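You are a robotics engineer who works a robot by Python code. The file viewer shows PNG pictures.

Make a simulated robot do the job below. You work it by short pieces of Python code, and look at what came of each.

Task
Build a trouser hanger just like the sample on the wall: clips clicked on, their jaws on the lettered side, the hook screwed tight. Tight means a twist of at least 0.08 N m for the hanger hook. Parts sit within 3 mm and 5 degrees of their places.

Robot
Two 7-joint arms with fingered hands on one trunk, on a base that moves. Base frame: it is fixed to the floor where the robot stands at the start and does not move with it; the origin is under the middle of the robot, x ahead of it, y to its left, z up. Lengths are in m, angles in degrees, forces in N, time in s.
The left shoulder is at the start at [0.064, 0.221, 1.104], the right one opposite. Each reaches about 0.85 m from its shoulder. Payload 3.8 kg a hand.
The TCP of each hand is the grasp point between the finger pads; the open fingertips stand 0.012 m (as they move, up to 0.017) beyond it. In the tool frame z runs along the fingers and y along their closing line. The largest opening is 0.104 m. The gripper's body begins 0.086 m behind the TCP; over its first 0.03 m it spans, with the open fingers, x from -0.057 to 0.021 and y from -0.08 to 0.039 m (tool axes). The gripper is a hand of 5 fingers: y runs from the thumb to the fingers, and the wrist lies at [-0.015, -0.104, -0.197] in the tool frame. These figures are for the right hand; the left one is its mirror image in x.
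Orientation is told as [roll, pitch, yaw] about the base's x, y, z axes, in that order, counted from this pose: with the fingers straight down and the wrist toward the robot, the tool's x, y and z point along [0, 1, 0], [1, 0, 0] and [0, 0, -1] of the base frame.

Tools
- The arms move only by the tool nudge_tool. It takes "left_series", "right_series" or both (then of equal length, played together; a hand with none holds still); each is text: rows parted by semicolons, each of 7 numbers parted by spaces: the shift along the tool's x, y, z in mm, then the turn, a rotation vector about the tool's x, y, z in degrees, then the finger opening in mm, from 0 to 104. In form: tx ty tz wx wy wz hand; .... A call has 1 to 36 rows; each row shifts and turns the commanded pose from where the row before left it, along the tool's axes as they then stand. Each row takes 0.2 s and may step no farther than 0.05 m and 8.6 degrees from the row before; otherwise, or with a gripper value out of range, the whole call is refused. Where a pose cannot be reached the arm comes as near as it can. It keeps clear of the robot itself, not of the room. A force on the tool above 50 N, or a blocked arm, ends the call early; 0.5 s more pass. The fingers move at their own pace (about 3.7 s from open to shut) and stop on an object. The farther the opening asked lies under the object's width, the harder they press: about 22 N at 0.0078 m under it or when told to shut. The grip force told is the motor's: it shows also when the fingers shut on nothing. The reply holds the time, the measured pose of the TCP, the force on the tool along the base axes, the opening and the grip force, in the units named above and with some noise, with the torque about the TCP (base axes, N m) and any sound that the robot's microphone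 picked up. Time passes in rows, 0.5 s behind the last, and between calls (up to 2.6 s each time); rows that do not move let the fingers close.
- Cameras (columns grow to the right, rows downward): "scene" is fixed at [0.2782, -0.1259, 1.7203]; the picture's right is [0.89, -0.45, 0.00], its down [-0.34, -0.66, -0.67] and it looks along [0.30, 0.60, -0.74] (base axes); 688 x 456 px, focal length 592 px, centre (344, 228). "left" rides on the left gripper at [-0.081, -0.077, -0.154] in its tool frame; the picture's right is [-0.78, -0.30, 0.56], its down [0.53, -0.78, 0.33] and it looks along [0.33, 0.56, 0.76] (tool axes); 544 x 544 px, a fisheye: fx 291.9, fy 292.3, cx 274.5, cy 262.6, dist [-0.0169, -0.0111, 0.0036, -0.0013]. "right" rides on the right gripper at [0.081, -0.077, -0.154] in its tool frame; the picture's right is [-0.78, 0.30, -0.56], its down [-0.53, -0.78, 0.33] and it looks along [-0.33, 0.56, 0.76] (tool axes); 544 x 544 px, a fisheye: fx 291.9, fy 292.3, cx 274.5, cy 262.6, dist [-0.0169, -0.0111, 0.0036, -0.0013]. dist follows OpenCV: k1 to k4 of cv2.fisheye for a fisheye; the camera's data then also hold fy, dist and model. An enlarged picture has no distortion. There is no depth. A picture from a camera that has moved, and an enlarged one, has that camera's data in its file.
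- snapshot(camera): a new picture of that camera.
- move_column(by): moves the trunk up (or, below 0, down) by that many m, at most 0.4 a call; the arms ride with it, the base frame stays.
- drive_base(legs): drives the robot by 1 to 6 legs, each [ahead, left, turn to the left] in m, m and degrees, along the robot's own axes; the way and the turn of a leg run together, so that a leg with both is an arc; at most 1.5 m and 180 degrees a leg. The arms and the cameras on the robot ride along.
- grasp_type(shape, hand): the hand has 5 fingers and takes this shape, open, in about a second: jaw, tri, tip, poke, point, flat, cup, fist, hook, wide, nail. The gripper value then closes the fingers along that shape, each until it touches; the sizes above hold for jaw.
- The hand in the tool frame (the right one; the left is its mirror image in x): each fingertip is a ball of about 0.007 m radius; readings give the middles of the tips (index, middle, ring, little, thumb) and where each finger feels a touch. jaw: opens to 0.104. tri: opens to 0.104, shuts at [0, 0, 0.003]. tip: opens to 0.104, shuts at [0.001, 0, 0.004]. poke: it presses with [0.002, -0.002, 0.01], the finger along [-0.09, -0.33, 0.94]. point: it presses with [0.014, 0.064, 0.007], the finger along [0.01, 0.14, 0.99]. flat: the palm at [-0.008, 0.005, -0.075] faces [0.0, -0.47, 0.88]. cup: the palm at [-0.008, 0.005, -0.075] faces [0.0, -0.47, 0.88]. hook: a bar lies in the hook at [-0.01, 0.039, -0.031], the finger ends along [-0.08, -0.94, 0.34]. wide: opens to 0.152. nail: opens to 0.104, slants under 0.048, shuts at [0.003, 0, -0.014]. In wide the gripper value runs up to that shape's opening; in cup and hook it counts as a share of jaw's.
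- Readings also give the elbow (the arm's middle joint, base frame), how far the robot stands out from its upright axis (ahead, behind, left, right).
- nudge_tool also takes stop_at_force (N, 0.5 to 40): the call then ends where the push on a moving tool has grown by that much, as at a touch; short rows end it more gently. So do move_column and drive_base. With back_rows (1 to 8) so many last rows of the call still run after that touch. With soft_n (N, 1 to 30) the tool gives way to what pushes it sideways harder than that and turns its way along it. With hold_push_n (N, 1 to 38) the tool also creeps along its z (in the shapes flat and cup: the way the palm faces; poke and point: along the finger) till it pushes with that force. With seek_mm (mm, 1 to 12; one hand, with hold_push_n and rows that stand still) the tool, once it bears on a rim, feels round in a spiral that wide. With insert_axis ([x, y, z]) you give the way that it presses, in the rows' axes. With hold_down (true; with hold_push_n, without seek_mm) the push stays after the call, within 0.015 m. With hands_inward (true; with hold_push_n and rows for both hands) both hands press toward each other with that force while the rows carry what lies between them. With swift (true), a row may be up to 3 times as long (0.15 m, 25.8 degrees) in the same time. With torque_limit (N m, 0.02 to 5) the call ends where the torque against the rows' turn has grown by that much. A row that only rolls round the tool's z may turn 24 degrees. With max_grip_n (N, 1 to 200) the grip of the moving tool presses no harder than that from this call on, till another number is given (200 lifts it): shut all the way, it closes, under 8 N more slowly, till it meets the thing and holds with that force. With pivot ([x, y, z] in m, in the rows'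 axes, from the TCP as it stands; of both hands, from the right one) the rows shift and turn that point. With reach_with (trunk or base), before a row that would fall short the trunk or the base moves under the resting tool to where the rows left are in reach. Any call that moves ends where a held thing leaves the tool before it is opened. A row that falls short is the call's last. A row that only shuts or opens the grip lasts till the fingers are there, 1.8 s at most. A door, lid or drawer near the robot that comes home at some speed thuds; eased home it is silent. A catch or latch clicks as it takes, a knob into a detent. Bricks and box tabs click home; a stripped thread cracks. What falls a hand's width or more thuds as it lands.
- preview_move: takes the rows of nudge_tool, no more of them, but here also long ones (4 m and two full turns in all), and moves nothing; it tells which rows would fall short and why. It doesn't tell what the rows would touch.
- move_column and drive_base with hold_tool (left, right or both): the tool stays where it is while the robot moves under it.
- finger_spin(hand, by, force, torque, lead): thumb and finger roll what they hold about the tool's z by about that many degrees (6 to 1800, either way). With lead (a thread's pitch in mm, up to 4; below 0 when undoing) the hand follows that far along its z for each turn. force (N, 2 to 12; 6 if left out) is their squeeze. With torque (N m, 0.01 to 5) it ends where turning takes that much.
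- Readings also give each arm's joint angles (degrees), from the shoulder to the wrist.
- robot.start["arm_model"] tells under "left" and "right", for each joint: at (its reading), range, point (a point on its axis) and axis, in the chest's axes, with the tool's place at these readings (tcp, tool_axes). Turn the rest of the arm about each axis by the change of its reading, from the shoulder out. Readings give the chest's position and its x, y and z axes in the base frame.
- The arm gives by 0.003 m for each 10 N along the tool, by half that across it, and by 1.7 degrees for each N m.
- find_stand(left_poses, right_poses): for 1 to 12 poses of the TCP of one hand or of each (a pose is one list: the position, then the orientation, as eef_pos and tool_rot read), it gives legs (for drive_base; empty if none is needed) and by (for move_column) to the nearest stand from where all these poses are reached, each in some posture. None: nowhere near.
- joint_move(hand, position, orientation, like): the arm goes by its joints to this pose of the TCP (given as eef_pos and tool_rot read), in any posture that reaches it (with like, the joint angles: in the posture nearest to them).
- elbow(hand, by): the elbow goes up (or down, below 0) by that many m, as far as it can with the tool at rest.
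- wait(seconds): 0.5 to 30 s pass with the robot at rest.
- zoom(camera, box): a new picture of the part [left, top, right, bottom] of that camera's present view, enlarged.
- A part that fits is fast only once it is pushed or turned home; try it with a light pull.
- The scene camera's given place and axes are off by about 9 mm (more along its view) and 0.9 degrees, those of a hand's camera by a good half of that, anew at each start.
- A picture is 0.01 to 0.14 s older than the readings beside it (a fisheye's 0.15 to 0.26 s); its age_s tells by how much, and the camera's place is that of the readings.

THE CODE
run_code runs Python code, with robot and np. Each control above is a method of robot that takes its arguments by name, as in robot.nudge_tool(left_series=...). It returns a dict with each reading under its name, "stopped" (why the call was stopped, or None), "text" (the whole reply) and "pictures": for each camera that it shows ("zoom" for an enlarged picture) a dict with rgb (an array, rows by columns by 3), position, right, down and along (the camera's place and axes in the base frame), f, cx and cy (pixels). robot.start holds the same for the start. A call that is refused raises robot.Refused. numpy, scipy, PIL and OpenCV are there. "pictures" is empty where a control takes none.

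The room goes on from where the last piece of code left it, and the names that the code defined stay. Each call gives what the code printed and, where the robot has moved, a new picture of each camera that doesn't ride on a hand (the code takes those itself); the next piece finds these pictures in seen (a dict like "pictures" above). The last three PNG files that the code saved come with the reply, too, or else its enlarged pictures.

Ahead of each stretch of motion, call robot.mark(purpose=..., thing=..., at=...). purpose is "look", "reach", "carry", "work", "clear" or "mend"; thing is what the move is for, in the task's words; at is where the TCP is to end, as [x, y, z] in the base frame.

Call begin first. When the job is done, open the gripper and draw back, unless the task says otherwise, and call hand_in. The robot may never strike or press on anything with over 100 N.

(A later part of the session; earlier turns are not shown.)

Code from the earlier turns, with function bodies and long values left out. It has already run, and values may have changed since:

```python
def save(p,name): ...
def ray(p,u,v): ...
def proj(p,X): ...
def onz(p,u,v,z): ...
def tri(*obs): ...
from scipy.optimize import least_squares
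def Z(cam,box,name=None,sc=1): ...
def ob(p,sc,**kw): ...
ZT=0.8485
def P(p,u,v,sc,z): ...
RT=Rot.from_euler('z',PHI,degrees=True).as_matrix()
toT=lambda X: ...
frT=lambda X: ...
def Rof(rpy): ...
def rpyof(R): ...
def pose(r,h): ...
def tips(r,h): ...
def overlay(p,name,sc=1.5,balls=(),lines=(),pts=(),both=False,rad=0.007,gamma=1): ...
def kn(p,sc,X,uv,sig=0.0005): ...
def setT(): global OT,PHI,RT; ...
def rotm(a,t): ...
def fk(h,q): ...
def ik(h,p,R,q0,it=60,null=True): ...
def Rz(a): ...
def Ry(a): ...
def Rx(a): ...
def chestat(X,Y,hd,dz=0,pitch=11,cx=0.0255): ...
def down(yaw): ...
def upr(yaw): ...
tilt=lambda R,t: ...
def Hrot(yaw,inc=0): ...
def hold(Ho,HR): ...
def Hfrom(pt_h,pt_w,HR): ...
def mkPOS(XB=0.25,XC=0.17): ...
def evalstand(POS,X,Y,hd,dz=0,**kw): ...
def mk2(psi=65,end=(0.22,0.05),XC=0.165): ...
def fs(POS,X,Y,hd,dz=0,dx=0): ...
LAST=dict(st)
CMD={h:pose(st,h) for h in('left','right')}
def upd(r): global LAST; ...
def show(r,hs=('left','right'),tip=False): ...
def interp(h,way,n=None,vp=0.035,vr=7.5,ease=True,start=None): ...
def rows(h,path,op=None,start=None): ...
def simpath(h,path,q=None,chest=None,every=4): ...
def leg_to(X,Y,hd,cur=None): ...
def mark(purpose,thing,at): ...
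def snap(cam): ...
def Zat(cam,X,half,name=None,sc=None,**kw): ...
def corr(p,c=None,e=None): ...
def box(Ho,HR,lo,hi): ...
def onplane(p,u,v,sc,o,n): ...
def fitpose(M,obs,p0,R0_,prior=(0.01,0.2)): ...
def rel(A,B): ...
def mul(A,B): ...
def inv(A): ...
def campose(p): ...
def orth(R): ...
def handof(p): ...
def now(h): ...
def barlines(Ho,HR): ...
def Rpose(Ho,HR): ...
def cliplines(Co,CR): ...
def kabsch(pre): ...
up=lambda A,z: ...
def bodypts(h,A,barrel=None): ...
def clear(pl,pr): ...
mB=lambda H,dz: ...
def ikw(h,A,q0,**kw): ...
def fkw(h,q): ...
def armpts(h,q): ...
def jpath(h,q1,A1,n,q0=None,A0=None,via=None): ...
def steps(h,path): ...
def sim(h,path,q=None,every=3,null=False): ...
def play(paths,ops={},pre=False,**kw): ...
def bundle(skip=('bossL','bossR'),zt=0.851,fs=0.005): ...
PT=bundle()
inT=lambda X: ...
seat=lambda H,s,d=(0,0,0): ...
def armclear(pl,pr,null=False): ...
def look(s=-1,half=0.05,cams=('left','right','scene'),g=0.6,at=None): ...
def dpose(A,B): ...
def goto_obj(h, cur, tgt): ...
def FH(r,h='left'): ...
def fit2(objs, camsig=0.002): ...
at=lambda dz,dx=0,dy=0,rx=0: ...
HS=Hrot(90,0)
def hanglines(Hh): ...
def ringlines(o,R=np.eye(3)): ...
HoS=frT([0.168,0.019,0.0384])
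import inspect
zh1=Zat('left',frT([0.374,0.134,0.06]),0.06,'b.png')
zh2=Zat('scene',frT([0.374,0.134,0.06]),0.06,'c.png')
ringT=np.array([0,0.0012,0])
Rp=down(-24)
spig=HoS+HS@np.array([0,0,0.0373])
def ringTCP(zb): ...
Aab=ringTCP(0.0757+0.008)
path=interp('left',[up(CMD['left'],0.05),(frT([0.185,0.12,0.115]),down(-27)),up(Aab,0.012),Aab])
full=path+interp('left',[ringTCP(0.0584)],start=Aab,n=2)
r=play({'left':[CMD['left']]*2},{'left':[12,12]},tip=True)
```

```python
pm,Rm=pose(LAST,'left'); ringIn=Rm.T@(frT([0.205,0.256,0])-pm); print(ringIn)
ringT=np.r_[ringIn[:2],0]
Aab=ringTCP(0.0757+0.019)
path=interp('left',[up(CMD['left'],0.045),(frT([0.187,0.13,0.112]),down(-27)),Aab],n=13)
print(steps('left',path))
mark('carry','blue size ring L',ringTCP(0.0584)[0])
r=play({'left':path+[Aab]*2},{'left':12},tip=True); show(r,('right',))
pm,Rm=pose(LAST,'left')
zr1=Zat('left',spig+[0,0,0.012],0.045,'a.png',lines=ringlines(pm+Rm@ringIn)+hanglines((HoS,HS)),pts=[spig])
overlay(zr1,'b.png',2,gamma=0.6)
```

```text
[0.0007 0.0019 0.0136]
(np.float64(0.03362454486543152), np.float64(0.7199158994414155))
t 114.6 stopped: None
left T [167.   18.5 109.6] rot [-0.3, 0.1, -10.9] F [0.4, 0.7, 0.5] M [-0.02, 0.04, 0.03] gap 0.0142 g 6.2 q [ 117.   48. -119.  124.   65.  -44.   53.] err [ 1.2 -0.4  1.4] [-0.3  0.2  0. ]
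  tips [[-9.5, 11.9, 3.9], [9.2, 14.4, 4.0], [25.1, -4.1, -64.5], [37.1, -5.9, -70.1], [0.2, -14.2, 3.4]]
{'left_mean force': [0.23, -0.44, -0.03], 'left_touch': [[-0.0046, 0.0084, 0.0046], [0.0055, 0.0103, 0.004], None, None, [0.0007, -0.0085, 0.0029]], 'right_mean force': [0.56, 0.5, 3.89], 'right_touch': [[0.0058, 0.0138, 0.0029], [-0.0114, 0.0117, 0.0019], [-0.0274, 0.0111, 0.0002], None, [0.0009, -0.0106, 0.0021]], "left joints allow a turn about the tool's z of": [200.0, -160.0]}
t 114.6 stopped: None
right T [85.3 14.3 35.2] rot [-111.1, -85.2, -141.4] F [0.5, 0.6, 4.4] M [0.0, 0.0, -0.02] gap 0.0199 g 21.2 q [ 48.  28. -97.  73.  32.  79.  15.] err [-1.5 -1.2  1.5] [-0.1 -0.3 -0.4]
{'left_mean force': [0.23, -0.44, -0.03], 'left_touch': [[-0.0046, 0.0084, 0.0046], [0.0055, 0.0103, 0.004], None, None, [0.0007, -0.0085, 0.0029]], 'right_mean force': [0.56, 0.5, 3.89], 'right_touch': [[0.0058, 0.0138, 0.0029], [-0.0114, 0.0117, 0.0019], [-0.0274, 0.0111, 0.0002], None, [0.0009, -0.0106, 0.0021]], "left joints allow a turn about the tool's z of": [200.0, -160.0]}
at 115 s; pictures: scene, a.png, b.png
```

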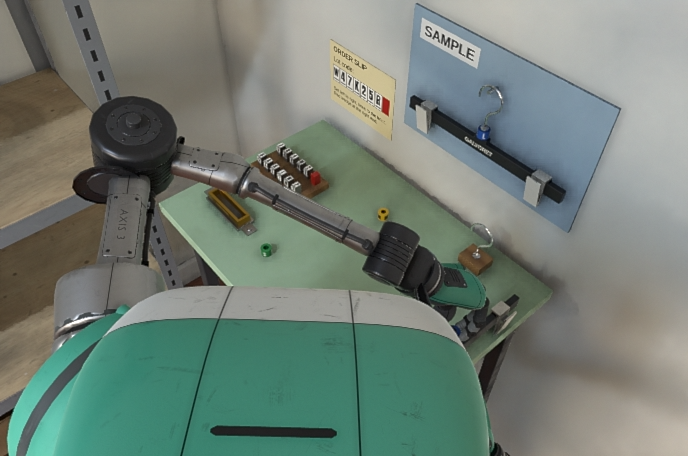

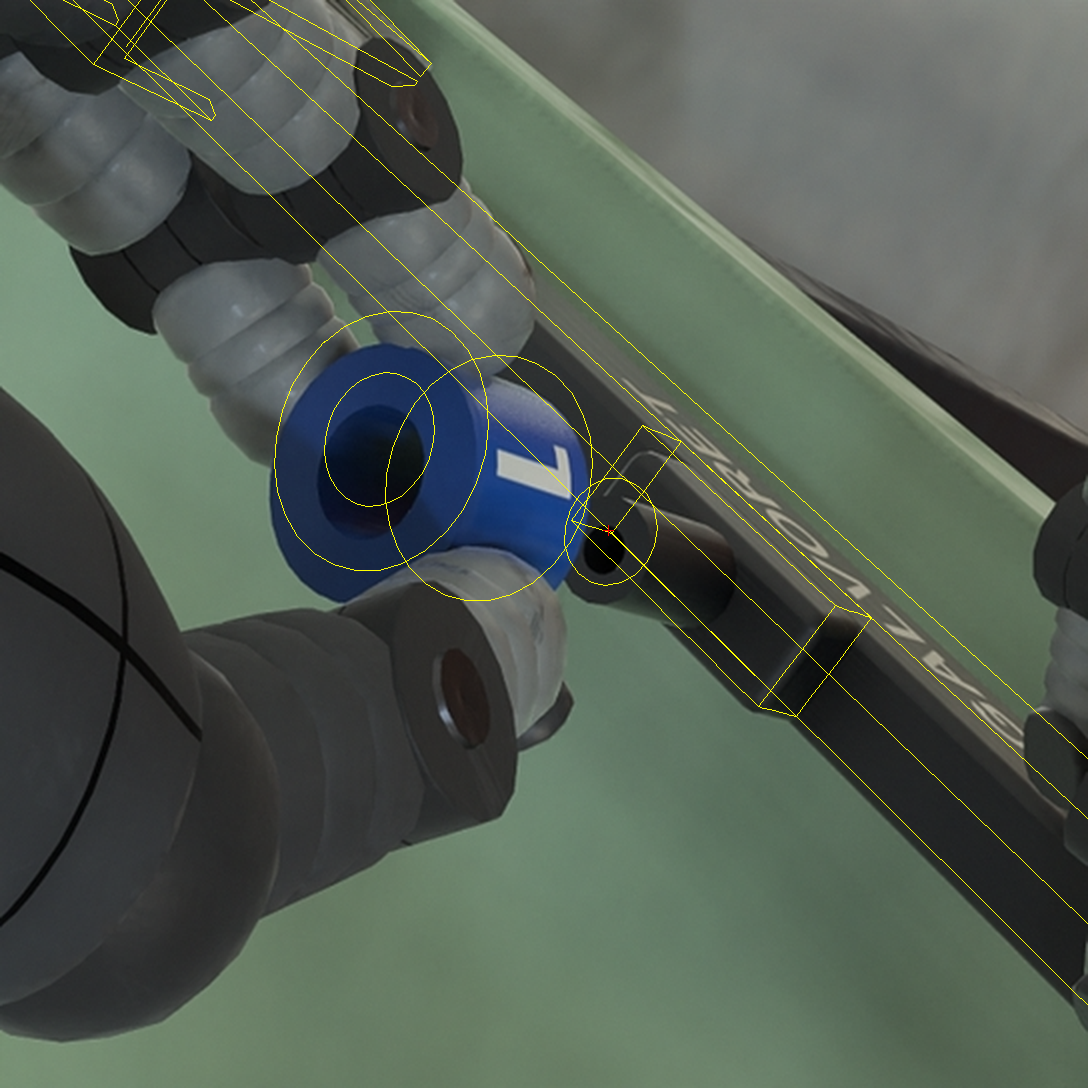

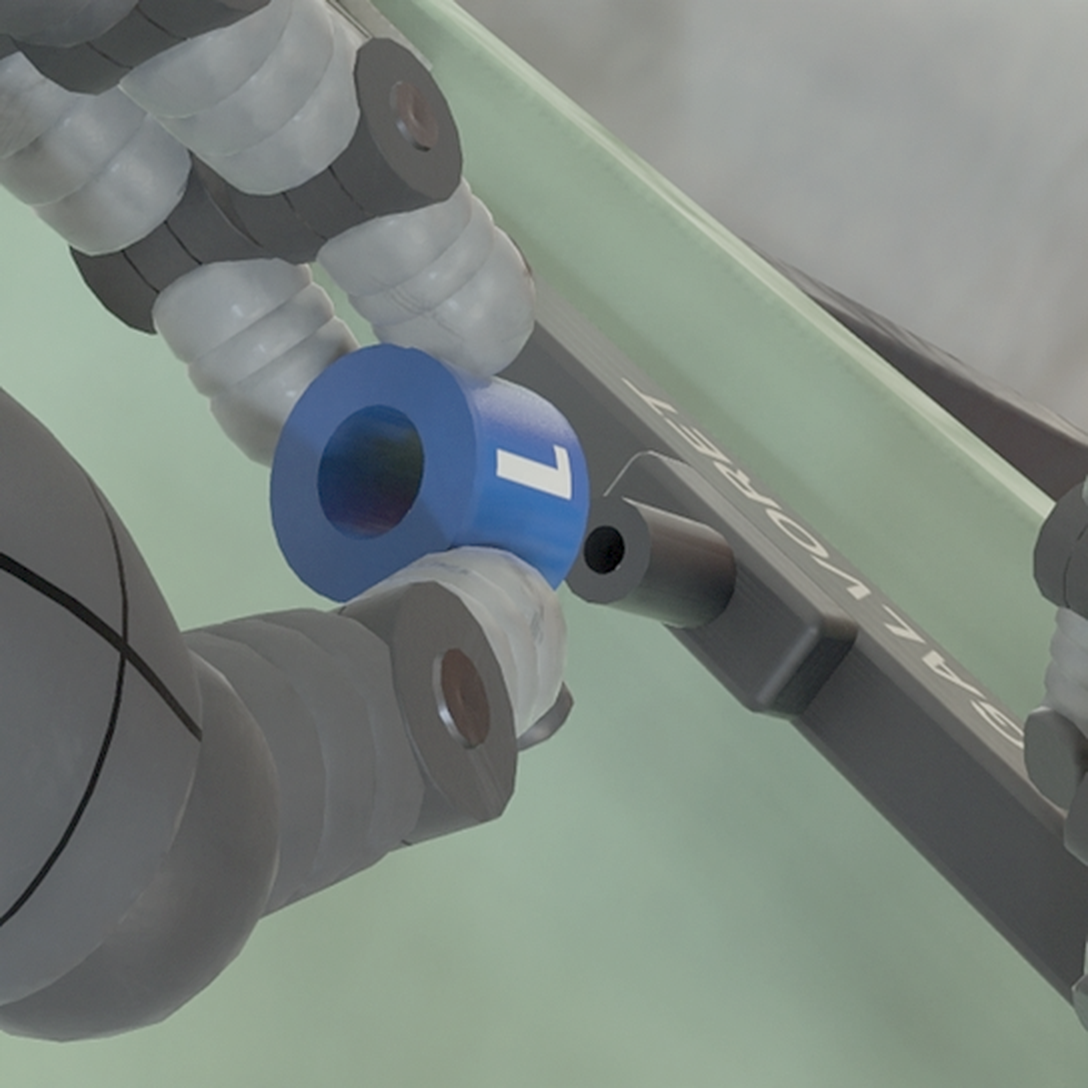

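```python
zr2=Zat('left',spig+[0,0,0.015],0.03,'a.png',gamma=0.6)
zs=Zat('scene',spig+[0,0,0.02],0.05,'b.png',gamma=0.6,lines=ringlines(pm+Rm@ringIn),pts=[spig])
zq=Zat('right',spig+[0,0,0.015],0.05,'c.png',gamma=0.6,lines=ringlines(pm+Rm@ringIn),pts=[spig])
```

```text
at 115 s; pictures: a.png, b.png, c.png
```

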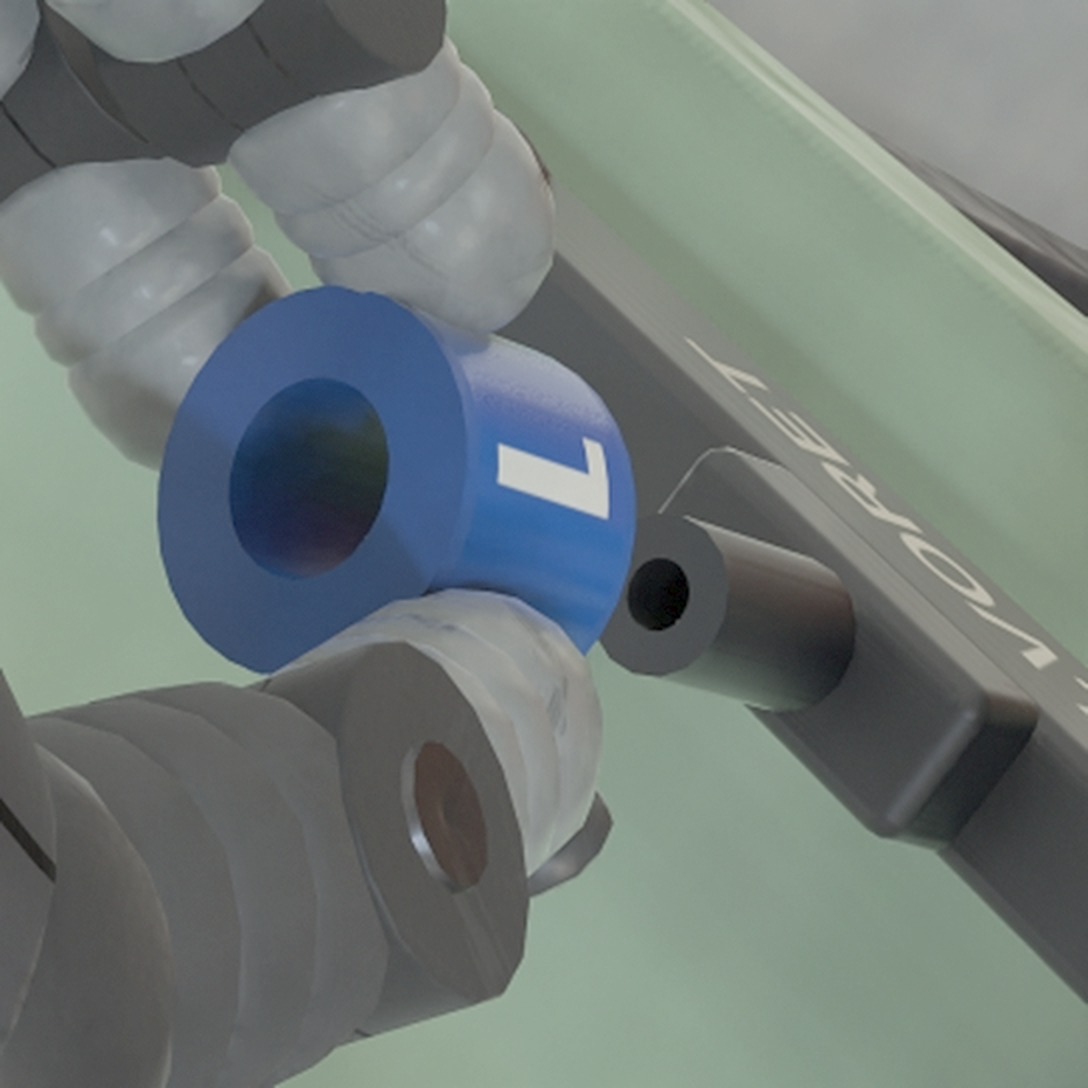

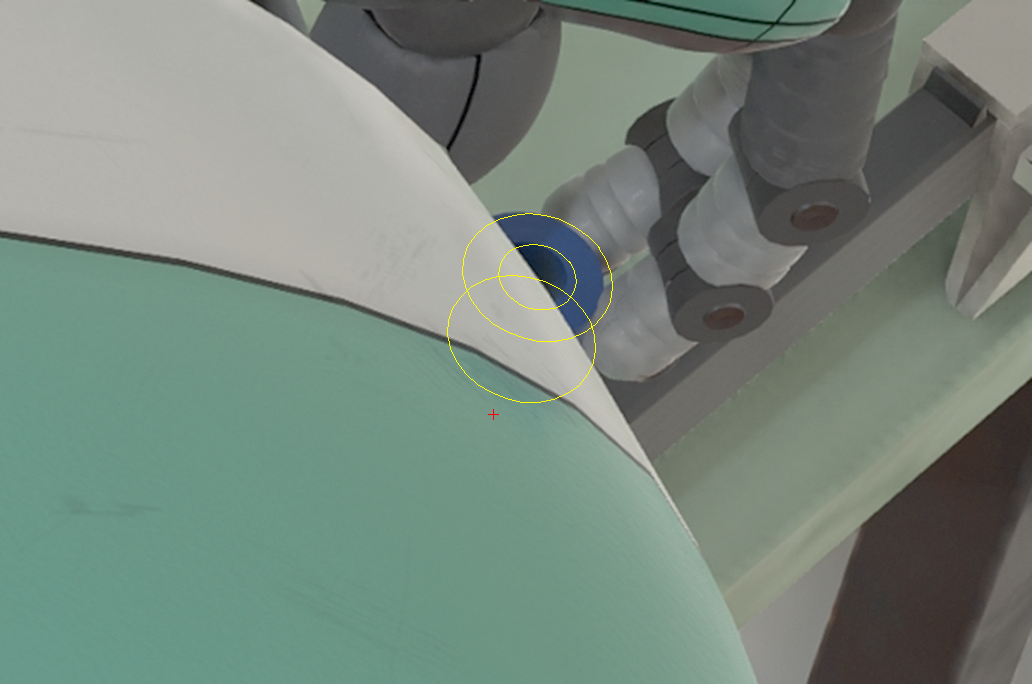

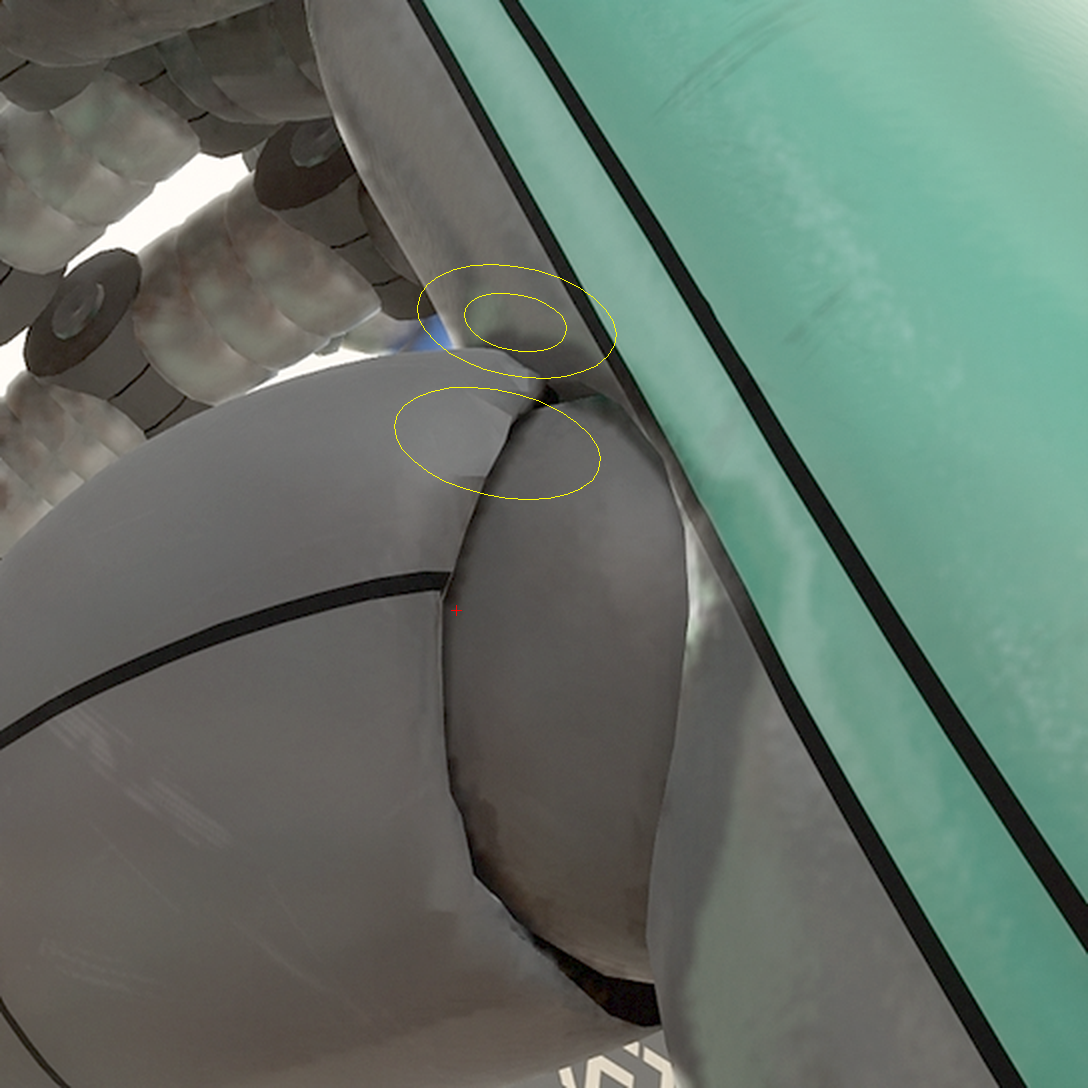

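```python
def circfit(p,sc,circs,o0,n0=np.array([0,0,1.]),sz=0.0005,sn=0.05,freer=False):
    q=corr(p)
    def unpack(x):
        n=n0+np.r_[x[3:5],0]; n/=np.linalg.norm(n); return o0+x[:3],n
    def res(x):
        o,n=unpack(x); r=[]
        for rad,h,pts in circs:
            c=o+n*h/1000
            for u,v in pts:
                a,d=ray(q,u/sc,v/sc); X=a+d*((c-a)@n)/(d@n); r.append((np.linalg.norm(X-c)*1000-rad*(1+x[5]))/0.15)
        return np.r_[r,x[2]/sz,x[3:5]/sn,x[5]/(0.1 if freer else 0.005)]
    s=least_squares(res,np.zeros(6),x_scale=0.001,loss='soft_l1'); print(np.round(s.fun*0.15,2),'scale',round(1+s.x[5],3)); return unpack(s.x)
# tool pose that goes with the picture
def toolof(p,ref,refpose):
    return refpose
ro,rn=circfit(zr2,2,[(10.55,16,[(158,500),(163,460),(250,318),(325,286),(450,365),(470,450),(460,530),(430,585),(265,673),(210,648),(170,580)]),(5.4,16,[(230,490),(250,420),(320,378),(370,400),(388,460),(365,540),(300,578),(250,552)]),(10.55,0,[(560,362),(610,415),(635,500),(625,580),(590,648)])],pm+Rm@ringIn)
so,sn=circfit(zr2,2,[(4.9,0,[(668,513),(715,540),(727,590),(700,655),(650,675),(605,645)]),(2.3,0,[(628,597),(662,558),(690,592),(655,631)]),(4.9,-17.3,[(835,575),(855,625),(830,685),(775,711)])],spig,freer=True)
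print('ring',toT(ro)*1000,np.degrees(RT.T@rn)); print('spig',toT(so)*1000,np.degrees(RT.T@sn)); print('in tool',Rm.T@(ro-pm)*1000)
print(zr2['position'],zr1['position'])
```

```text
[-0.04 -0.05 -0.12 -0.03 -0.1   0.03  0.2  -0.08 -0.04  0.11 -0.1   0.02
  0.17  0.    0.04 -0.13  0.01 -0.02 -0.1   0.03 -0.08 -0.01  0.01 -0.03
 -0.1   0.06  0.09 -0.19] scale 0.994
[ 0.06  0.08 -0.1  -0.01  0.09 -0.1  -0.13 -0.13 -0.08  0.01  0.07  0.02
 -0.21  0.22 -0.01 -0.1  -0.03 -0.03] scale 0.981
ring [167.6361  20.3413  95.6507] [ 1.5315  1.349  57.2594]
spig [167.3647  20.4973  75.6785] [-1.8961 -0.1203 57.2643]
in tool [ 1.973  -0.1557 13.9733]
[0.5554 0.17   1.1157] [0.5554 0.17   1.1157]
at 115 s; pictures: none, as the robot has not moved
```

```python
d=so-ro; d[2]=0; print(d)
A1=(CMD['left'][0]+d+[0,0,-0.012],CMD['left'][1])
A2=up(A1,-0.0235)
path=interp('left',[A1],n=3,ease=False)+interp('left',[A2],start=A1,n=9,ease=False)
mark('carry','blue size ring L',A2[0])
r=play({'left':path+[A2]*2},{'left':12},tip=True,stop_at_force=2.5); show(r,('right',))
pm,Rm=pose(LAST,'left')
zr3=Zat('left',spig+[0,0,0.0],0.03,'a.png',gamma=0.6)
```

```text
[-0.0003  0.0001  0.    ]
t 116.9 stopped: stopped in row 9 (left hand): the force on the tool changed by as much as was asked; the commanded pose now lies on the row's line, as far along as the tool got
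left T [166.   18.8  88.2] rot [-0.3, 0.1, -10.9] F [-0.2, -0.7, 0.5] M [0.03, -0.03, 0.0] gap 0.0144 g 5.6 q [ 114.   47. -120.  124.   60.  -43.   55.] err [ 0.4 -0.5 15.5] [-0.3  0.2  0. ]
  tips [[-7.7, 12.8, 4.4], [9.2, 14.4, 4.0], [25.1, -4.1, -64.5], [37.1, -5.9, -70.1], [0.2, -14.2, 3.4]]
{'left_touch': [[-0.0049, 0.0084, 0.0047], [0.0058, 0.0091, 0.004], None, None, [-0.0006, -0.0086, 0.003]], 'right_touch': [[0.0062, 0.013, 0.0033], [-0.0098, 0.012, 0.0033], [-0.0279, 0.0108, 0.0012], None, [0.0003, -0.0114, 0.0034]], "left joints allow a turn about the tool's z of": [20.0, -130.0], 'stopped in row 9 (left hand)': "the force on the tool changed by as much as was asked; the commanded pose now lies on the row's line, as far along as the tool got"}
t 116.9 stopped: stopped in row 9 (left hand): the force on the tool changed by as much as was asked; the commanded pose now lies on the row's line, as far along as the tool got
right T [85.1 14.1 35.3] rot [-109.5, -85.3, -142.8] F [0.7, 0.6, 2.2] M [-0.02, 0.01, 0.03] gap 0.0194 g 21.4 q [ 48.  28. -97.  73.  32.  79.  15.] err [-1.6 -1.4  1.6] [-0.3 -0.3 -0.2]
{'left_touch': [[-0.0049, 0.0084, 0.0047], [0.0058, 0.0091, 0.004], None, None, [-0.0006, -0.0086, 0.003]], 'right_touch': [[0.0062, 0.013, 0.0033], [-0.0098, 0.012, 0.0033], [-0.0279, 0.0108, 0.0012], None, [0.0003, -0.0114, 0.0034]], "left joints allow a turn about the tool's z of": [20.0, -130.0], 'stopped in row 9 (left hand)': "the force on the tool changed by as much as was asked; the commanded pose now lies on the row's line, as far along as the tool got"}
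at 117 s; pictures: scene, a.png
```

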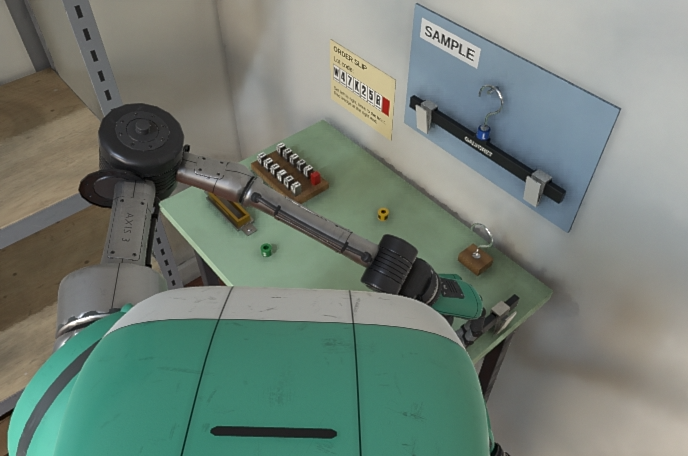

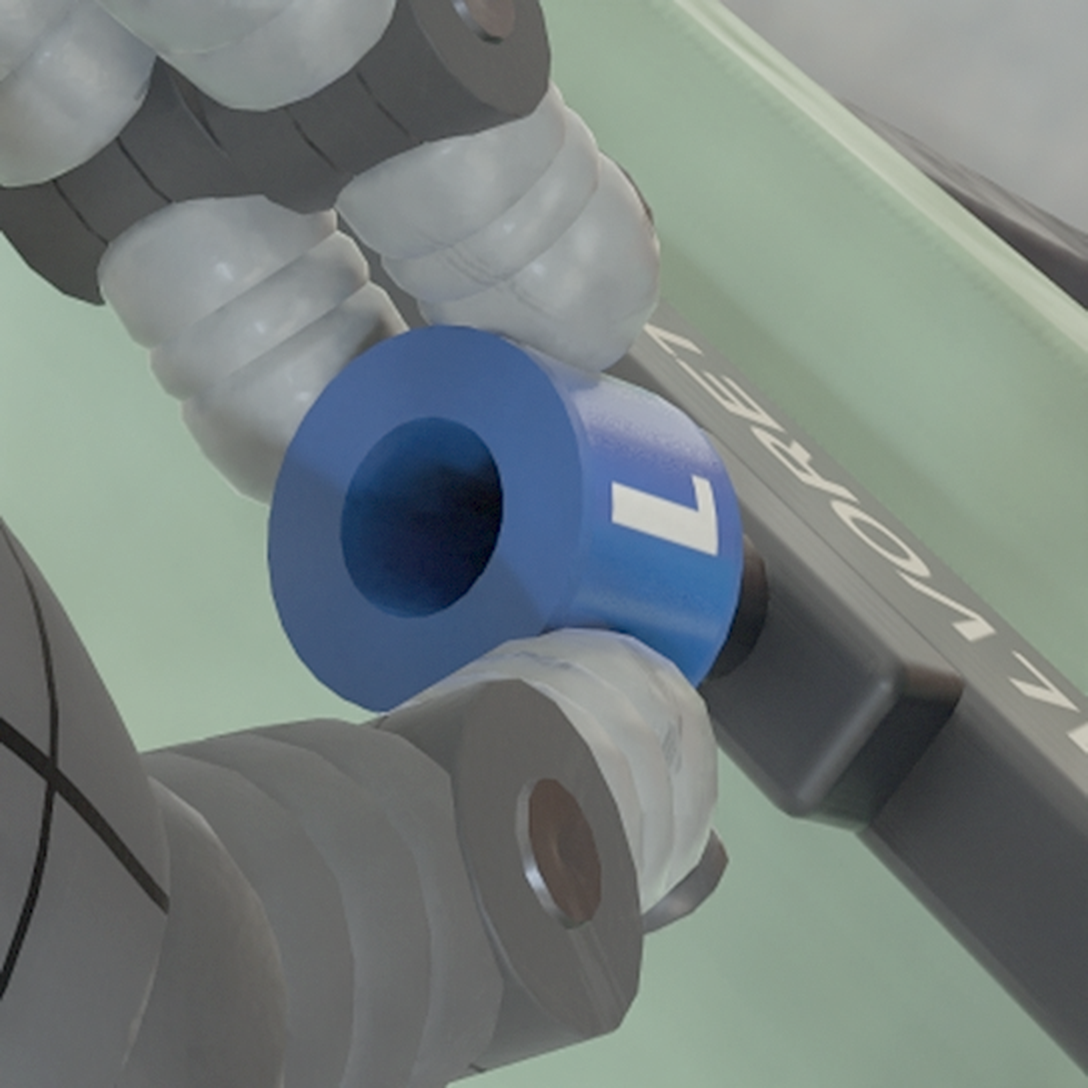

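```python
ro3,rn3=circfit(zr3,2,[(10.55,16,[(268,545),(275,490),(360,358),(450,325),(560,402),(582,490),(570,570),(542,625),(375,711),(320,686),(281,620)]),(5.4,16,[(341,530),(362,458),(435,417),(483,440),(503,500),(478,580),(412,617),(362,590)]),(10.55,0,[(672,403),(720,455),(743,540),(733,620),(700,684)])],pm+Rm@np.array([0.002,0,0.0138]))
print('ring',toT(ro3)*1000,np.degrees(RT.T@rn3),'in tool',Rm.T@(ro3-pm)*1000)
for a,b,z in [((970,710),(885,680),0.0575),((1037,718),(962,688),0.0504),((942,848),(860,827),0.0504),((855,625),(767,595),0.0584)]:
    print(np.round(toT(P(zr2,*a,2,ZT+z))*1000,1),np.round(toT(P(zr3,*b,2,ZT+z))*1000,1))
print(toT(zr2['position']),toT(zr3['position']))
def spiglines(o): return [[o+np.array([rr*np.cos(t),rr*np.sin(t),z])/1000 for t in np.linspace(0,6.29,30)] for rr,z in[(4.8,0),(4.8,-17.3),(2.25,0)]]
overlay(zr3,'a.png',2,gamma=0.4,lines=spiglines(so)+[[ro3+np.array([5.4*np.cos(t),5.4*np.sin(t),0])/1000 for t in np.linspace(0,6.29,30)]])
```

```text
[-0.03 -0.04 -0.15 -0.04 -0.15 -0.02  0.03 -0.1  -0.04  0.15 -0.07  0.02
  0.14  0.01  0.07  0.05  0.08 -0.   -0.14  0.03 -0.03 -0.06 -0.   -0.04
 -0.13  0.03  0.06 -0.24] scale 0.992
ring [164.7499  19.4403  73.9884] [ 0.8969  0.9515 57.2809] in tool [ 0.1869 -1.3467 14.247 ]
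[155.1  16.2  57.5] [154.2  15.8  57.5]
[154.4  15.   50.4] [153.5  14.5  50.4]
[154.2  25.4  50.4] [153.4  25.   50.4]
[164.4  17.1  58.4] [163.3  16.9  58.4]
[ 0.0625 -0.0223  0.2647] [ 0.0606 -0.0231  0.2424]
at 117 s; pictures: a.png
```

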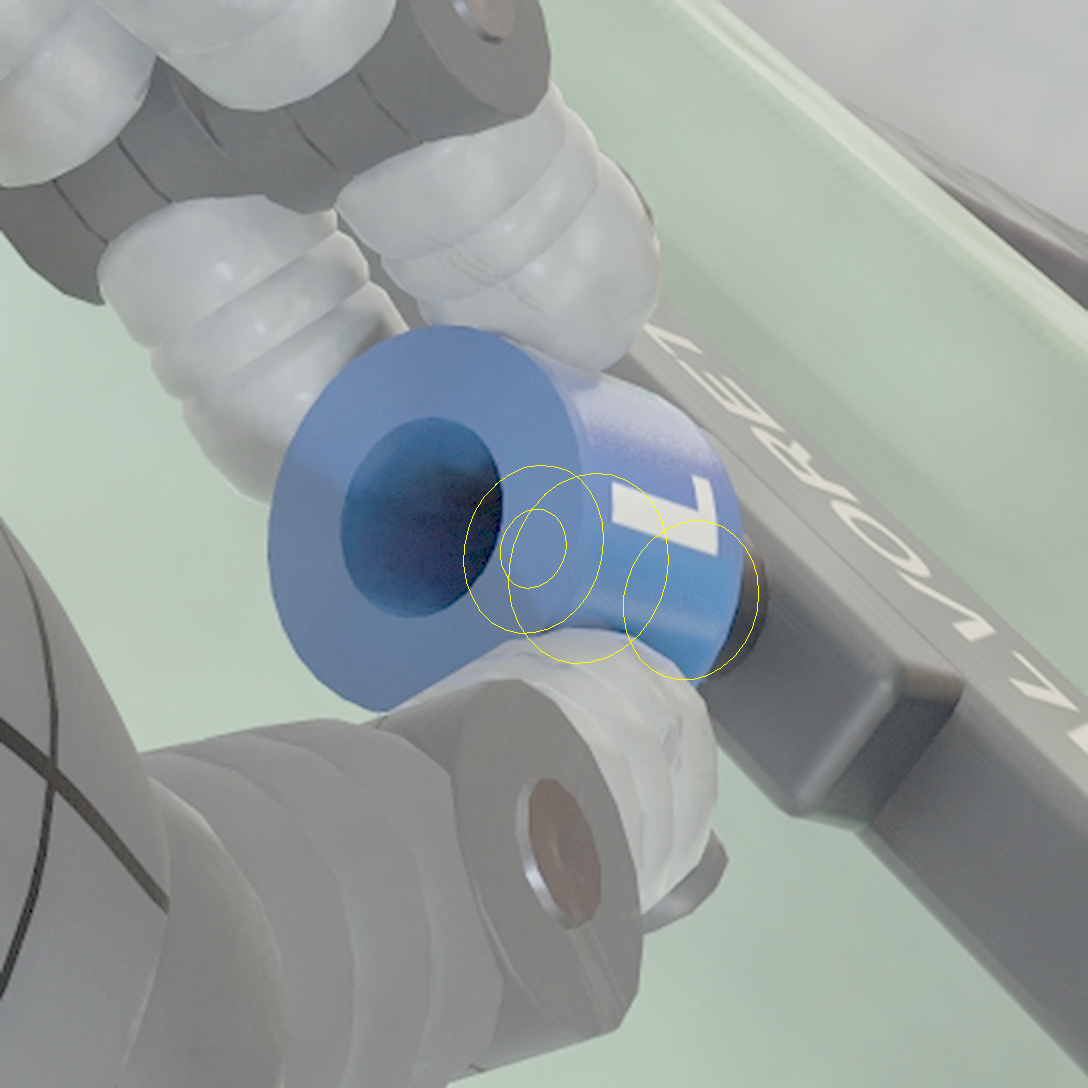

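```python
A1=(CMD['left'][0]+RT@np.array([0.0026,0.001,0]),CMD['left'][1])
r=play({'left':[A1,A1]},{'left':12},tip=True)
pm,Rm=pose(LAST,'left')
zr4=Zat('left',spig+[0,0,0.0],0.03,'a.png',gamma=0.5)
```

```text
t 117.8 stopped: None
left T [167.2  21.3  88.2] rot [-0.3, 0.1, -10.9] F [0.1, -0.2, -0.2] M [-0.01, -0.06, 0.0] gap 0.0144 g 5.8 q [ 114.   47. -120.  123.   61.  -43.   54.] err [-1.6  1.1  0. ] [0. 0. 0.]
  tips [[-7.7, 12.8, 4.4], [9.2, 14.4, 4.0], [25.1, -4.1, -64.5], [37.1, -5.9, -70.1], [0.2, -14.2, 3.4]]
{'left_touch': [[-0.0046, 0.0078, 0.0044], [0.0062, 0.0102, 0.004], None, None, [0.0002, -0.0091, 0.0032]], 'right_touch': [[0.0054, 0.0139, 0.0038], [-0.0094, 0.0117, 0.0039], [-0.0281, 0.0107, 0.001], None, [0.0005, -0.011, 0.0026]], "left joints allow a turn about the tool's z of": [20.0, -130.0]}
at 118 s; pictures: scene, a.png
```

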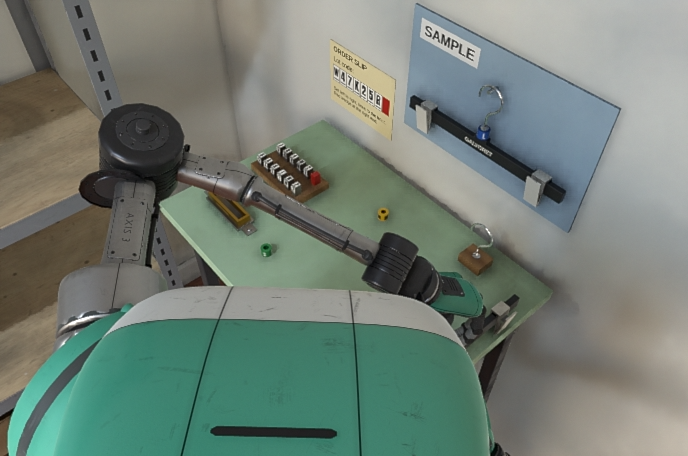

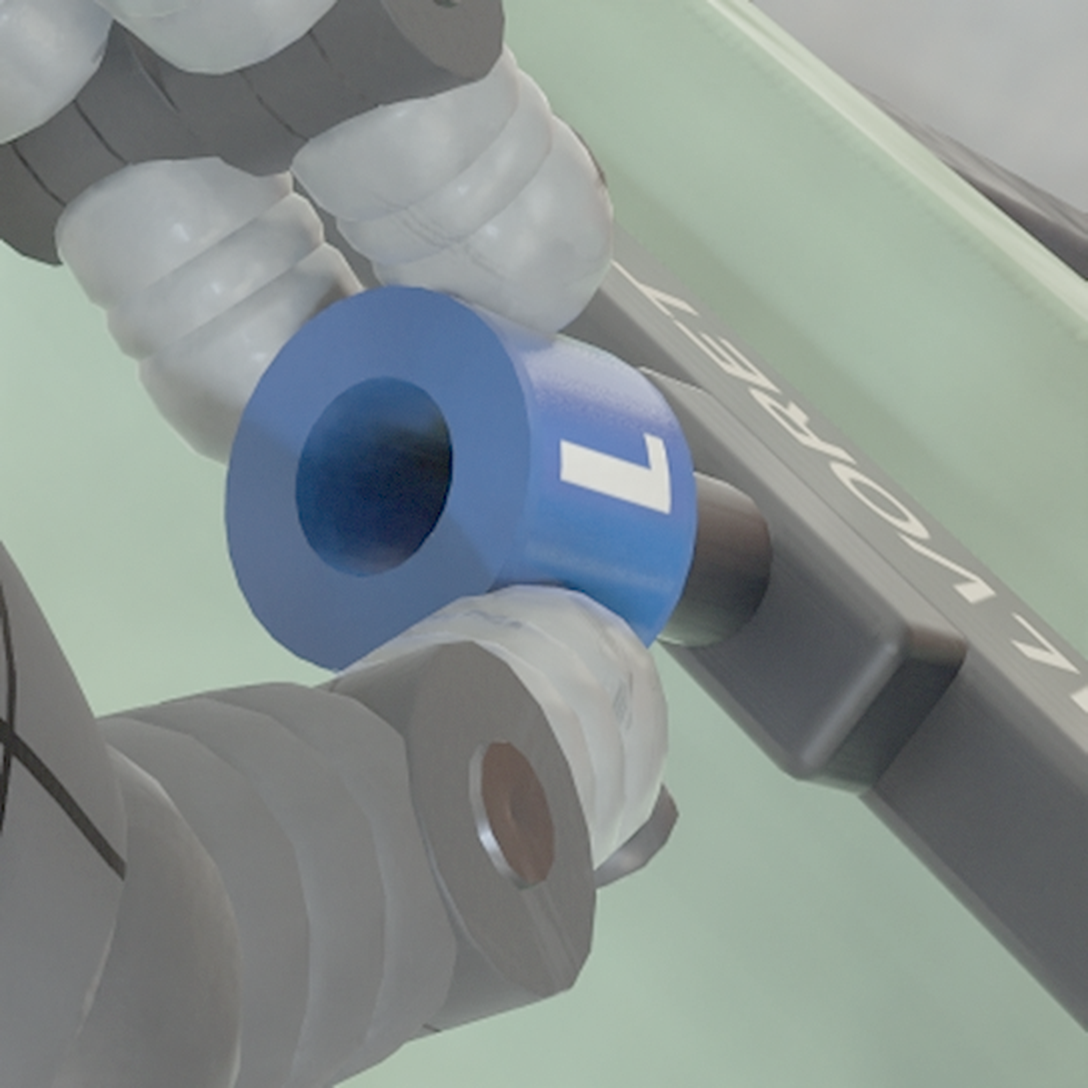

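```python
ro4,rn4=circfit(zr4,2,[(10.55,16,[(225,503),(231,455),(315,319),(400,286),(511,365),(532,452),(521,530),(494,584),(332,670),(276,645),(237,578)]),(5.4,16,[(295,490),(316,418),(387,377),(434,400),(453,460),(429,539),(364,577),(315,550)]),(10.55,0,[(622,362),(672,415),(696,500),(686,580),(652,645)])],pm+Rm@np.array([0.002,0,0.0138]))
print('ring',toT(ro4)*1000,np.degrees(RT.T@rn4),(RT.T@(ro4-zr4['position']))*1000)
dd=[]
for a,b,z in [((970,710),(889,643),0.0575),((1037,718),(964,654),0.0504),((942,848),(863,792),0.0504),((855,625),(772,557),0.0584)]:
    dd.append(P(zr4,*b,2,ZT+z)-P(zr2,*a,2,ZT+z))
s4=so+np.mean(dd,0); print(np.round(np.array(dd)*1000,1)); print('spig',toT(s4)*1000)
c=corr(zr4)['position']
for gap in [0,0.0005,0.001]:
    X=c+(s4-c)*((ro4[2]-gap-c[2])/(s4[2]-c[2])); print(gap,RT.T@(X-ro4)*1000)
print(np.array([toT(snap('left')['position'])*1000 for i in range(4)]),toT(zr4['position']))
```

```text
[-0.07 -0.08 -0.11  0.   -0.18 -0.01  0.11 -0.01 -0.07  0.1  -0.12  0.08
  0.21  0.07  0.05 -0.04  0.02  0.03 -0.08  0.   -0.09 -0.04  0.03 -0.02
 -0.09  0.06  0.1  -0.15] scale 0.995
ring [168.9461  19.7118  74.1234] [ 1.5358  1.5462 57.2543] [ 104.9865   42.3551 -168.6103]
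[[ 1.  -1.8  0. ]
 [ 0.9 -1.8  0. ]
 [ 1.  -1.8  0. ]
 [ 0.8 -1.9  0. ]]
spig [167.8384  18.4957  75.6785]
0 [-0.1182 -0.8014  0.    ]
0.0005 [ 0.1999 -0.668  -0.5   ]
0.001 [ 0.518  -0.5347 -1.    ]
[[ 63.9595 -22.6432 242.7338]
 [ 63.9595 -22.6432 242.7338]
 [ 63.9595 -22.6432 242.7338]
 [ 63.9595 -22.6432 242.7338]] [ 0.064  -0.0226  0.2427]
at 118 s; pictures: none, as the robot has not moved
```

```python
A1=(CMD['left'][0]+RT@np.array([0.0001,-0.0007,0]),CMD['left'][1]); A2=up(A1,-0.0168)
path=[A1]+interp('left',[A2],start=A1,n=6,ease=False)
r=play({'left':path+[A2]*2},{'left':12},tip=True,stop_at_force=3)
pm,Rm=pose(LAST,'left')
zr5=Zat('left',spig+[0,0,0.0],0.03,'a.png',gamma=0.5)
```

```text
t 119.9 stopped: None
left T [167.4  19.5  71.4] rot [-0.3, 0.1, -11.0] F [-0.3, 0.9, 1.3] M [0.03, 0.01, 0.04] gap 0.0133 g 2.5 q [ 111.   47. -120.  122.   58.  -42.   56.] err [-1.4  0.1  0. ] [ 0.  -0.  -0.1]
  tips [[-9.2, 13.1, 4.5], [9.2, 14.4, 4.0], [25.5, -5.3, -61.1], [35.9, -8.0, -67.2], [-0.6, -15.9, 3.4]]
{'left_mean force': [-0.13, 0.54, 1.69], 'left_touch': [[-0.0054, 0.0085, 0.0034], [0.0057, 0.0102, 0.004], None, None, [0.0003, -0.0099, 0.0028]], 'right_mean force': [0.48, 0.35, 2.49], 'right_touch': [[0.006, 0.0129, 0.0029], [-0.0105, 0.0119, 0.0036], [-0.0271, 0.0109, -0.0003], None, [0.0003, -0.0127, 0.002]], "left joints allow a turn about the tool's z of": [20.0, -130.0]}
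at 120 s; pictures: scene, a.png
```

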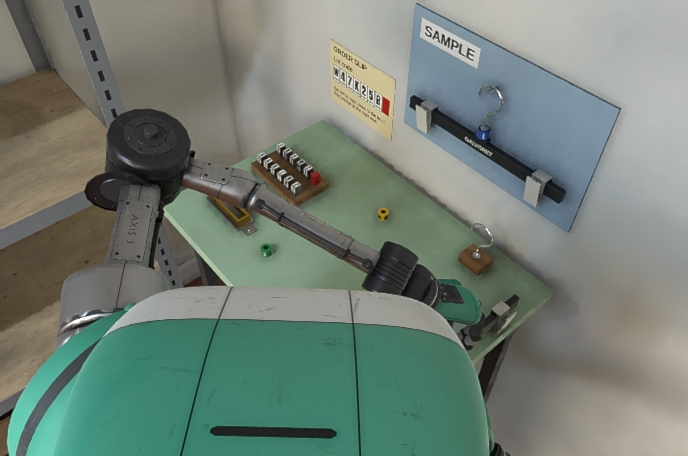

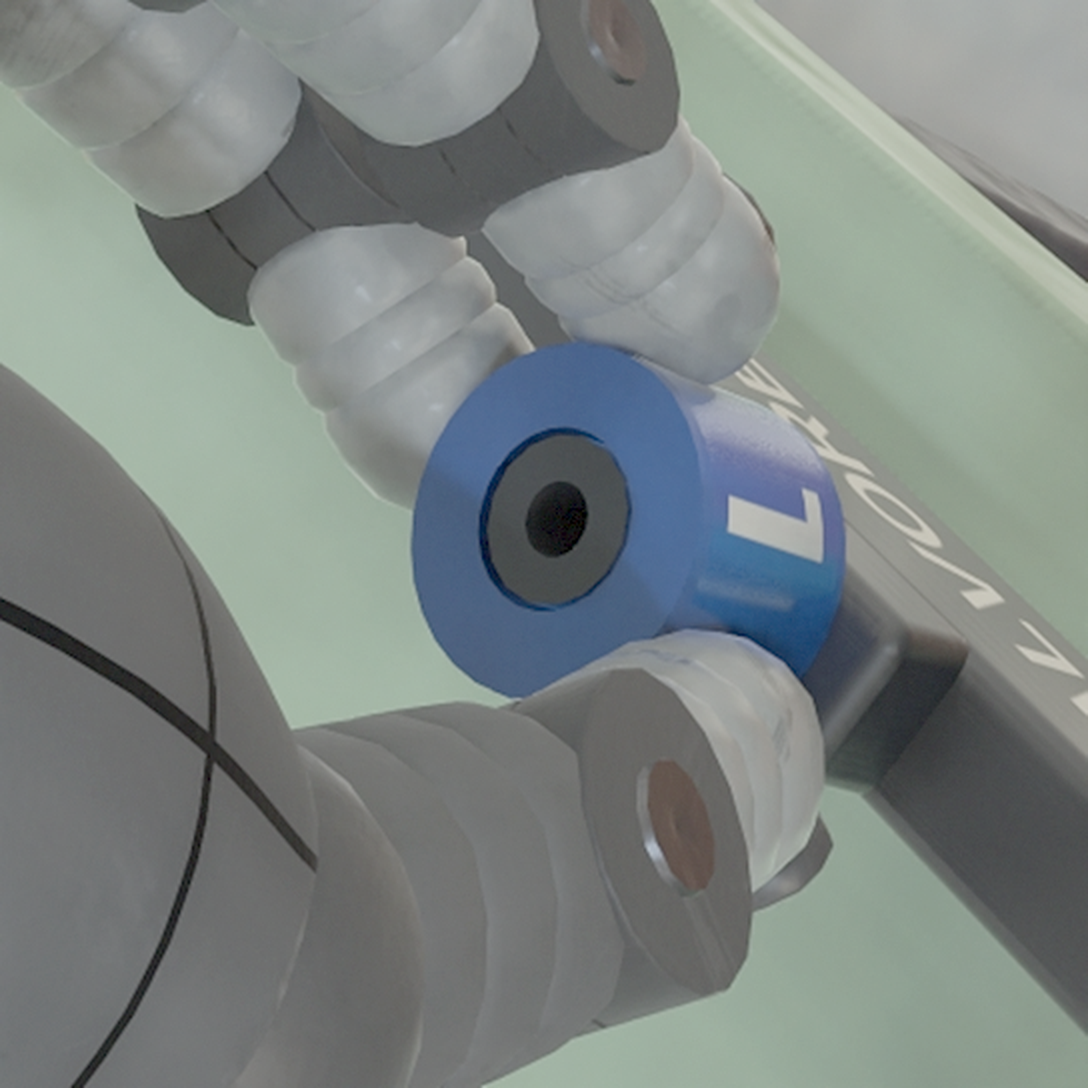

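```python
ro5,rn5=circfit(zr5,2,[(10.55,16,[(411,545),(418,500),(495,373),(578,342),(682,412),(703,490),(690,575),(662,628),(515,698),(460,673),(422,610)])],pm+Rm@np.array([0.002,0,0.0138]),sn=0.02)
holeP=P(zr5,557,519,2,ro5[2]+0.016); print('hole',toT(holeP)*1000, 'rel cam',RT.T@(holeP-zr5['position'])*1000, 'rel CMD',RT.T@(holeP-CMD['left'][0])*1000)
c1=[(795,822),(705,733),(682,688),(675,550),(662,495),(620,425),(560,378),(490,356),(420,378),(380,412),(360,470),(360,530),(372,595),(400,650),(435,693),(481,726)]
c2=[(480,485),(497,408),(517,392),(605,391),(630,378),(644,345),(642,300),(628,265),(590,212),(545,175),(500,158),(460,163),(440,175),(431,195),(429,228)]
for a,b in [((805,830),(479,489)),((481,726),(429,228)),((705,733),(497,408)),((682,688),(517,392))]:
    X,e=tri((corr(zh1),a[0]/2,a[1]/2),(corr(zh2),b[0]/1.5,b[1]/1.5)); print(np.round(toT(X)*1000,1),e)
o=tri((corr(zh1),805/2,830/2),(corr(zh2),479/1.5,489/1.5))[0]
n=RT[:,0]
h1=np.array([RT.T@(onplane(zh1,u,v,2,o,n)-o)*1000 for u,v in c1]); h2=np.array([RT.T@(onplane(zh2,u,v,1.5,o,n)-o)*1000 for u,v in c2])
print(np.round(h1[:,1:],1).tolist()); print(np.round(h2[:,1:],1).tolist())
for h,k in((h1,4),(h2,4)):
    s=least_squares(lambda x:np.hypot(h[k:,1]-x[0],h[k:,2]-x[1])-x[2],[0,55,22]); print(s.x,np.round(s.fun,1))
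zsm=Zat('scene',frT([0.43,0.2,0.28]),0.09,'a.png')
```

```text
[ 0.05 -0.09 -0.02  0.05 -0.11 -0.01  0.04 -0.01 -0.1   0.07 -0.04 -0.03
  0.04  0.07 -0.05] scale 0.998
hole [169.2134  19.3257  73.5324] rel cam [ 104.5353   42.8542 -152.8014] rel CMD [0.5557 0.245  2.0986]
[374.4 134.4  21.3] [np.float64(0.1), np.float64(0.1)]
[374.5 156.7  71. ] [np.float64(0.2), np.float64(0.2)]
[373.7 134.7  43.7] [np.float64(0.1), np.float64(0.1)]
[374.2 132.   49.9] [np.float64(0.1), np.float64(0.1)]
[[0.2, 2.1], [0.1, 22.1], [-2.4, 28.6], [-16.4, 39.8], [-20.6, 45.3], [-23.0, 54.8], [-21.1, 64.2], [-16.0, 72.6], [-7.0, 78.1], [0.0, 79.9], [7.5, 78.5], [13.4, 75.0], [18.8, 69.9], [22.0, 63.7], [23.3, 57.2], [22.5, 49.9]]
[[0.0, 1.2], [0.6, 21.4], [-2.3, 28.3], [-18.5, 42.9], [-22.3, 49.6], [-23.1, 58.7], [-20.5, 67.8], [-16.3, 72.9], [-6.9, 78.1], [3.0, 78.9], [12.0, 75.6], [19.2, 68.4], [22.5, 62.8], [23.3, 57.1], [22.1, 49.6]]
[ 0.1695 56.1944 23.1755] [ 0.3  0.  -0.4 -0.1 -0.2  0.5  0.3 -0.2 -0.  -0.1 -0.1  0. ]
[-0.1212 55.96   23.2479] [-0.2 -0.1  0.3  0.2 -0.1 -0.1 -0.2 -0.2  0.3  0.2 -0.1]
at 120 s; pictures: a.png
```

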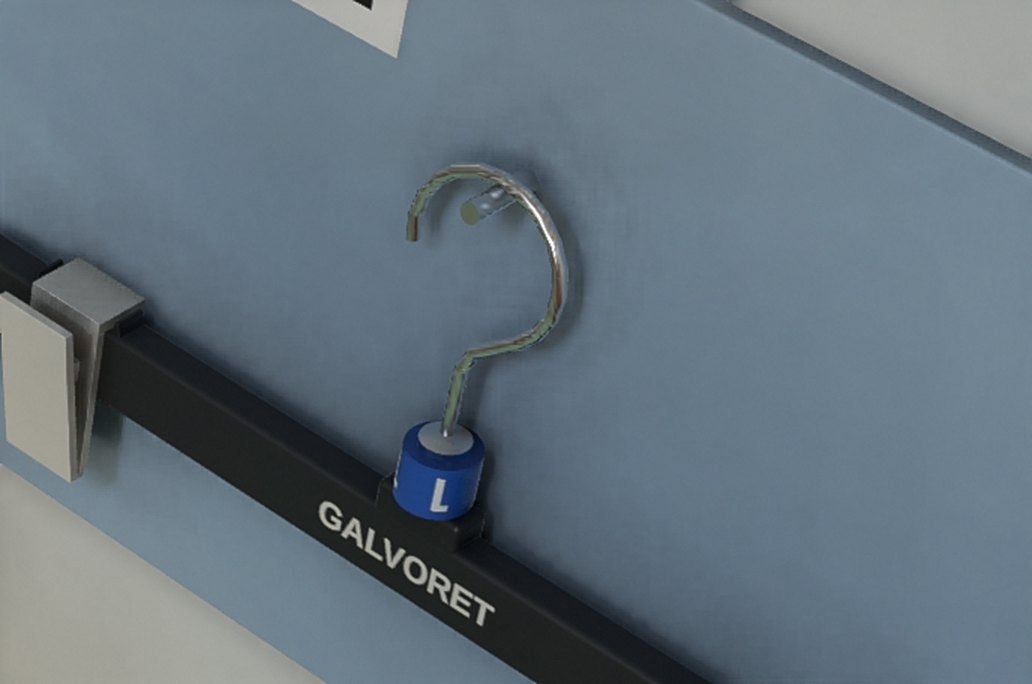

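```python
print({k:np.round(toT(v)*1000).tolist() for k,v in PT.items() if np.shape(v)==(3,)})
ps=snap('scene'); overlay(ps,'a.png',2)
pl=snap('left'); overlay(pl,'b.png',2)
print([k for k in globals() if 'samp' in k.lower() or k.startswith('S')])
```

```text
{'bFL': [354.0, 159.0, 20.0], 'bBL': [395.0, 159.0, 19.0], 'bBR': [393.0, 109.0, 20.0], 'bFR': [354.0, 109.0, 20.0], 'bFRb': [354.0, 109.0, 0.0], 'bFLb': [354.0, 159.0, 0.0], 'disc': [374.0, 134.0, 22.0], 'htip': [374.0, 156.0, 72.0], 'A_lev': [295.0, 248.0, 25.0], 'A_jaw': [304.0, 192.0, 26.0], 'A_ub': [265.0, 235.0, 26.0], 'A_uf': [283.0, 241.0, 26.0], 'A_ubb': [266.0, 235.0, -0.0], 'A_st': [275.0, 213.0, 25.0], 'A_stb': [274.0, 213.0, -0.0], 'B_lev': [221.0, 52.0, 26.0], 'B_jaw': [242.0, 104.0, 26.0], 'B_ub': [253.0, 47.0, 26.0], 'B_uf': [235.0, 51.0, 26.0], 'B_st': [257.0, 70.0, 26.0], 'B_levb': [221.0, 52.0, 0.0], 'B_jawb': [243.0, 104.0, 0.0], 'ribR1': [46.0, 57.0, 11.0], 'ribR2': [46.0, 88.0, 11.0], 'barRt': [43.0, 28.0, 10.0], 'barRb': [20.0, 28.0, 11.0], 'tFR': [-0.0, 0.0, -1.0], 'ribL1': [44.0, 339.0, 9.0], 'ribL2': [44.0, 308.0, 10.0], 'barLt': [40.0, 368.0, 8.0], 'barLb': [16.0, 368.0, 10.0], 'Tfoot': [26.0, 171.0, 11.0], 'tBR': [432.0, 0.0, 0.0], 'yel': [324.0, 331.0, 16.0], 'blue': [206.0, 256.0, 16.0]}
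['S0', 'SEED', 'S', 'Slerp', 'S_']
at 120 s; pictures: a.png, b.png
```

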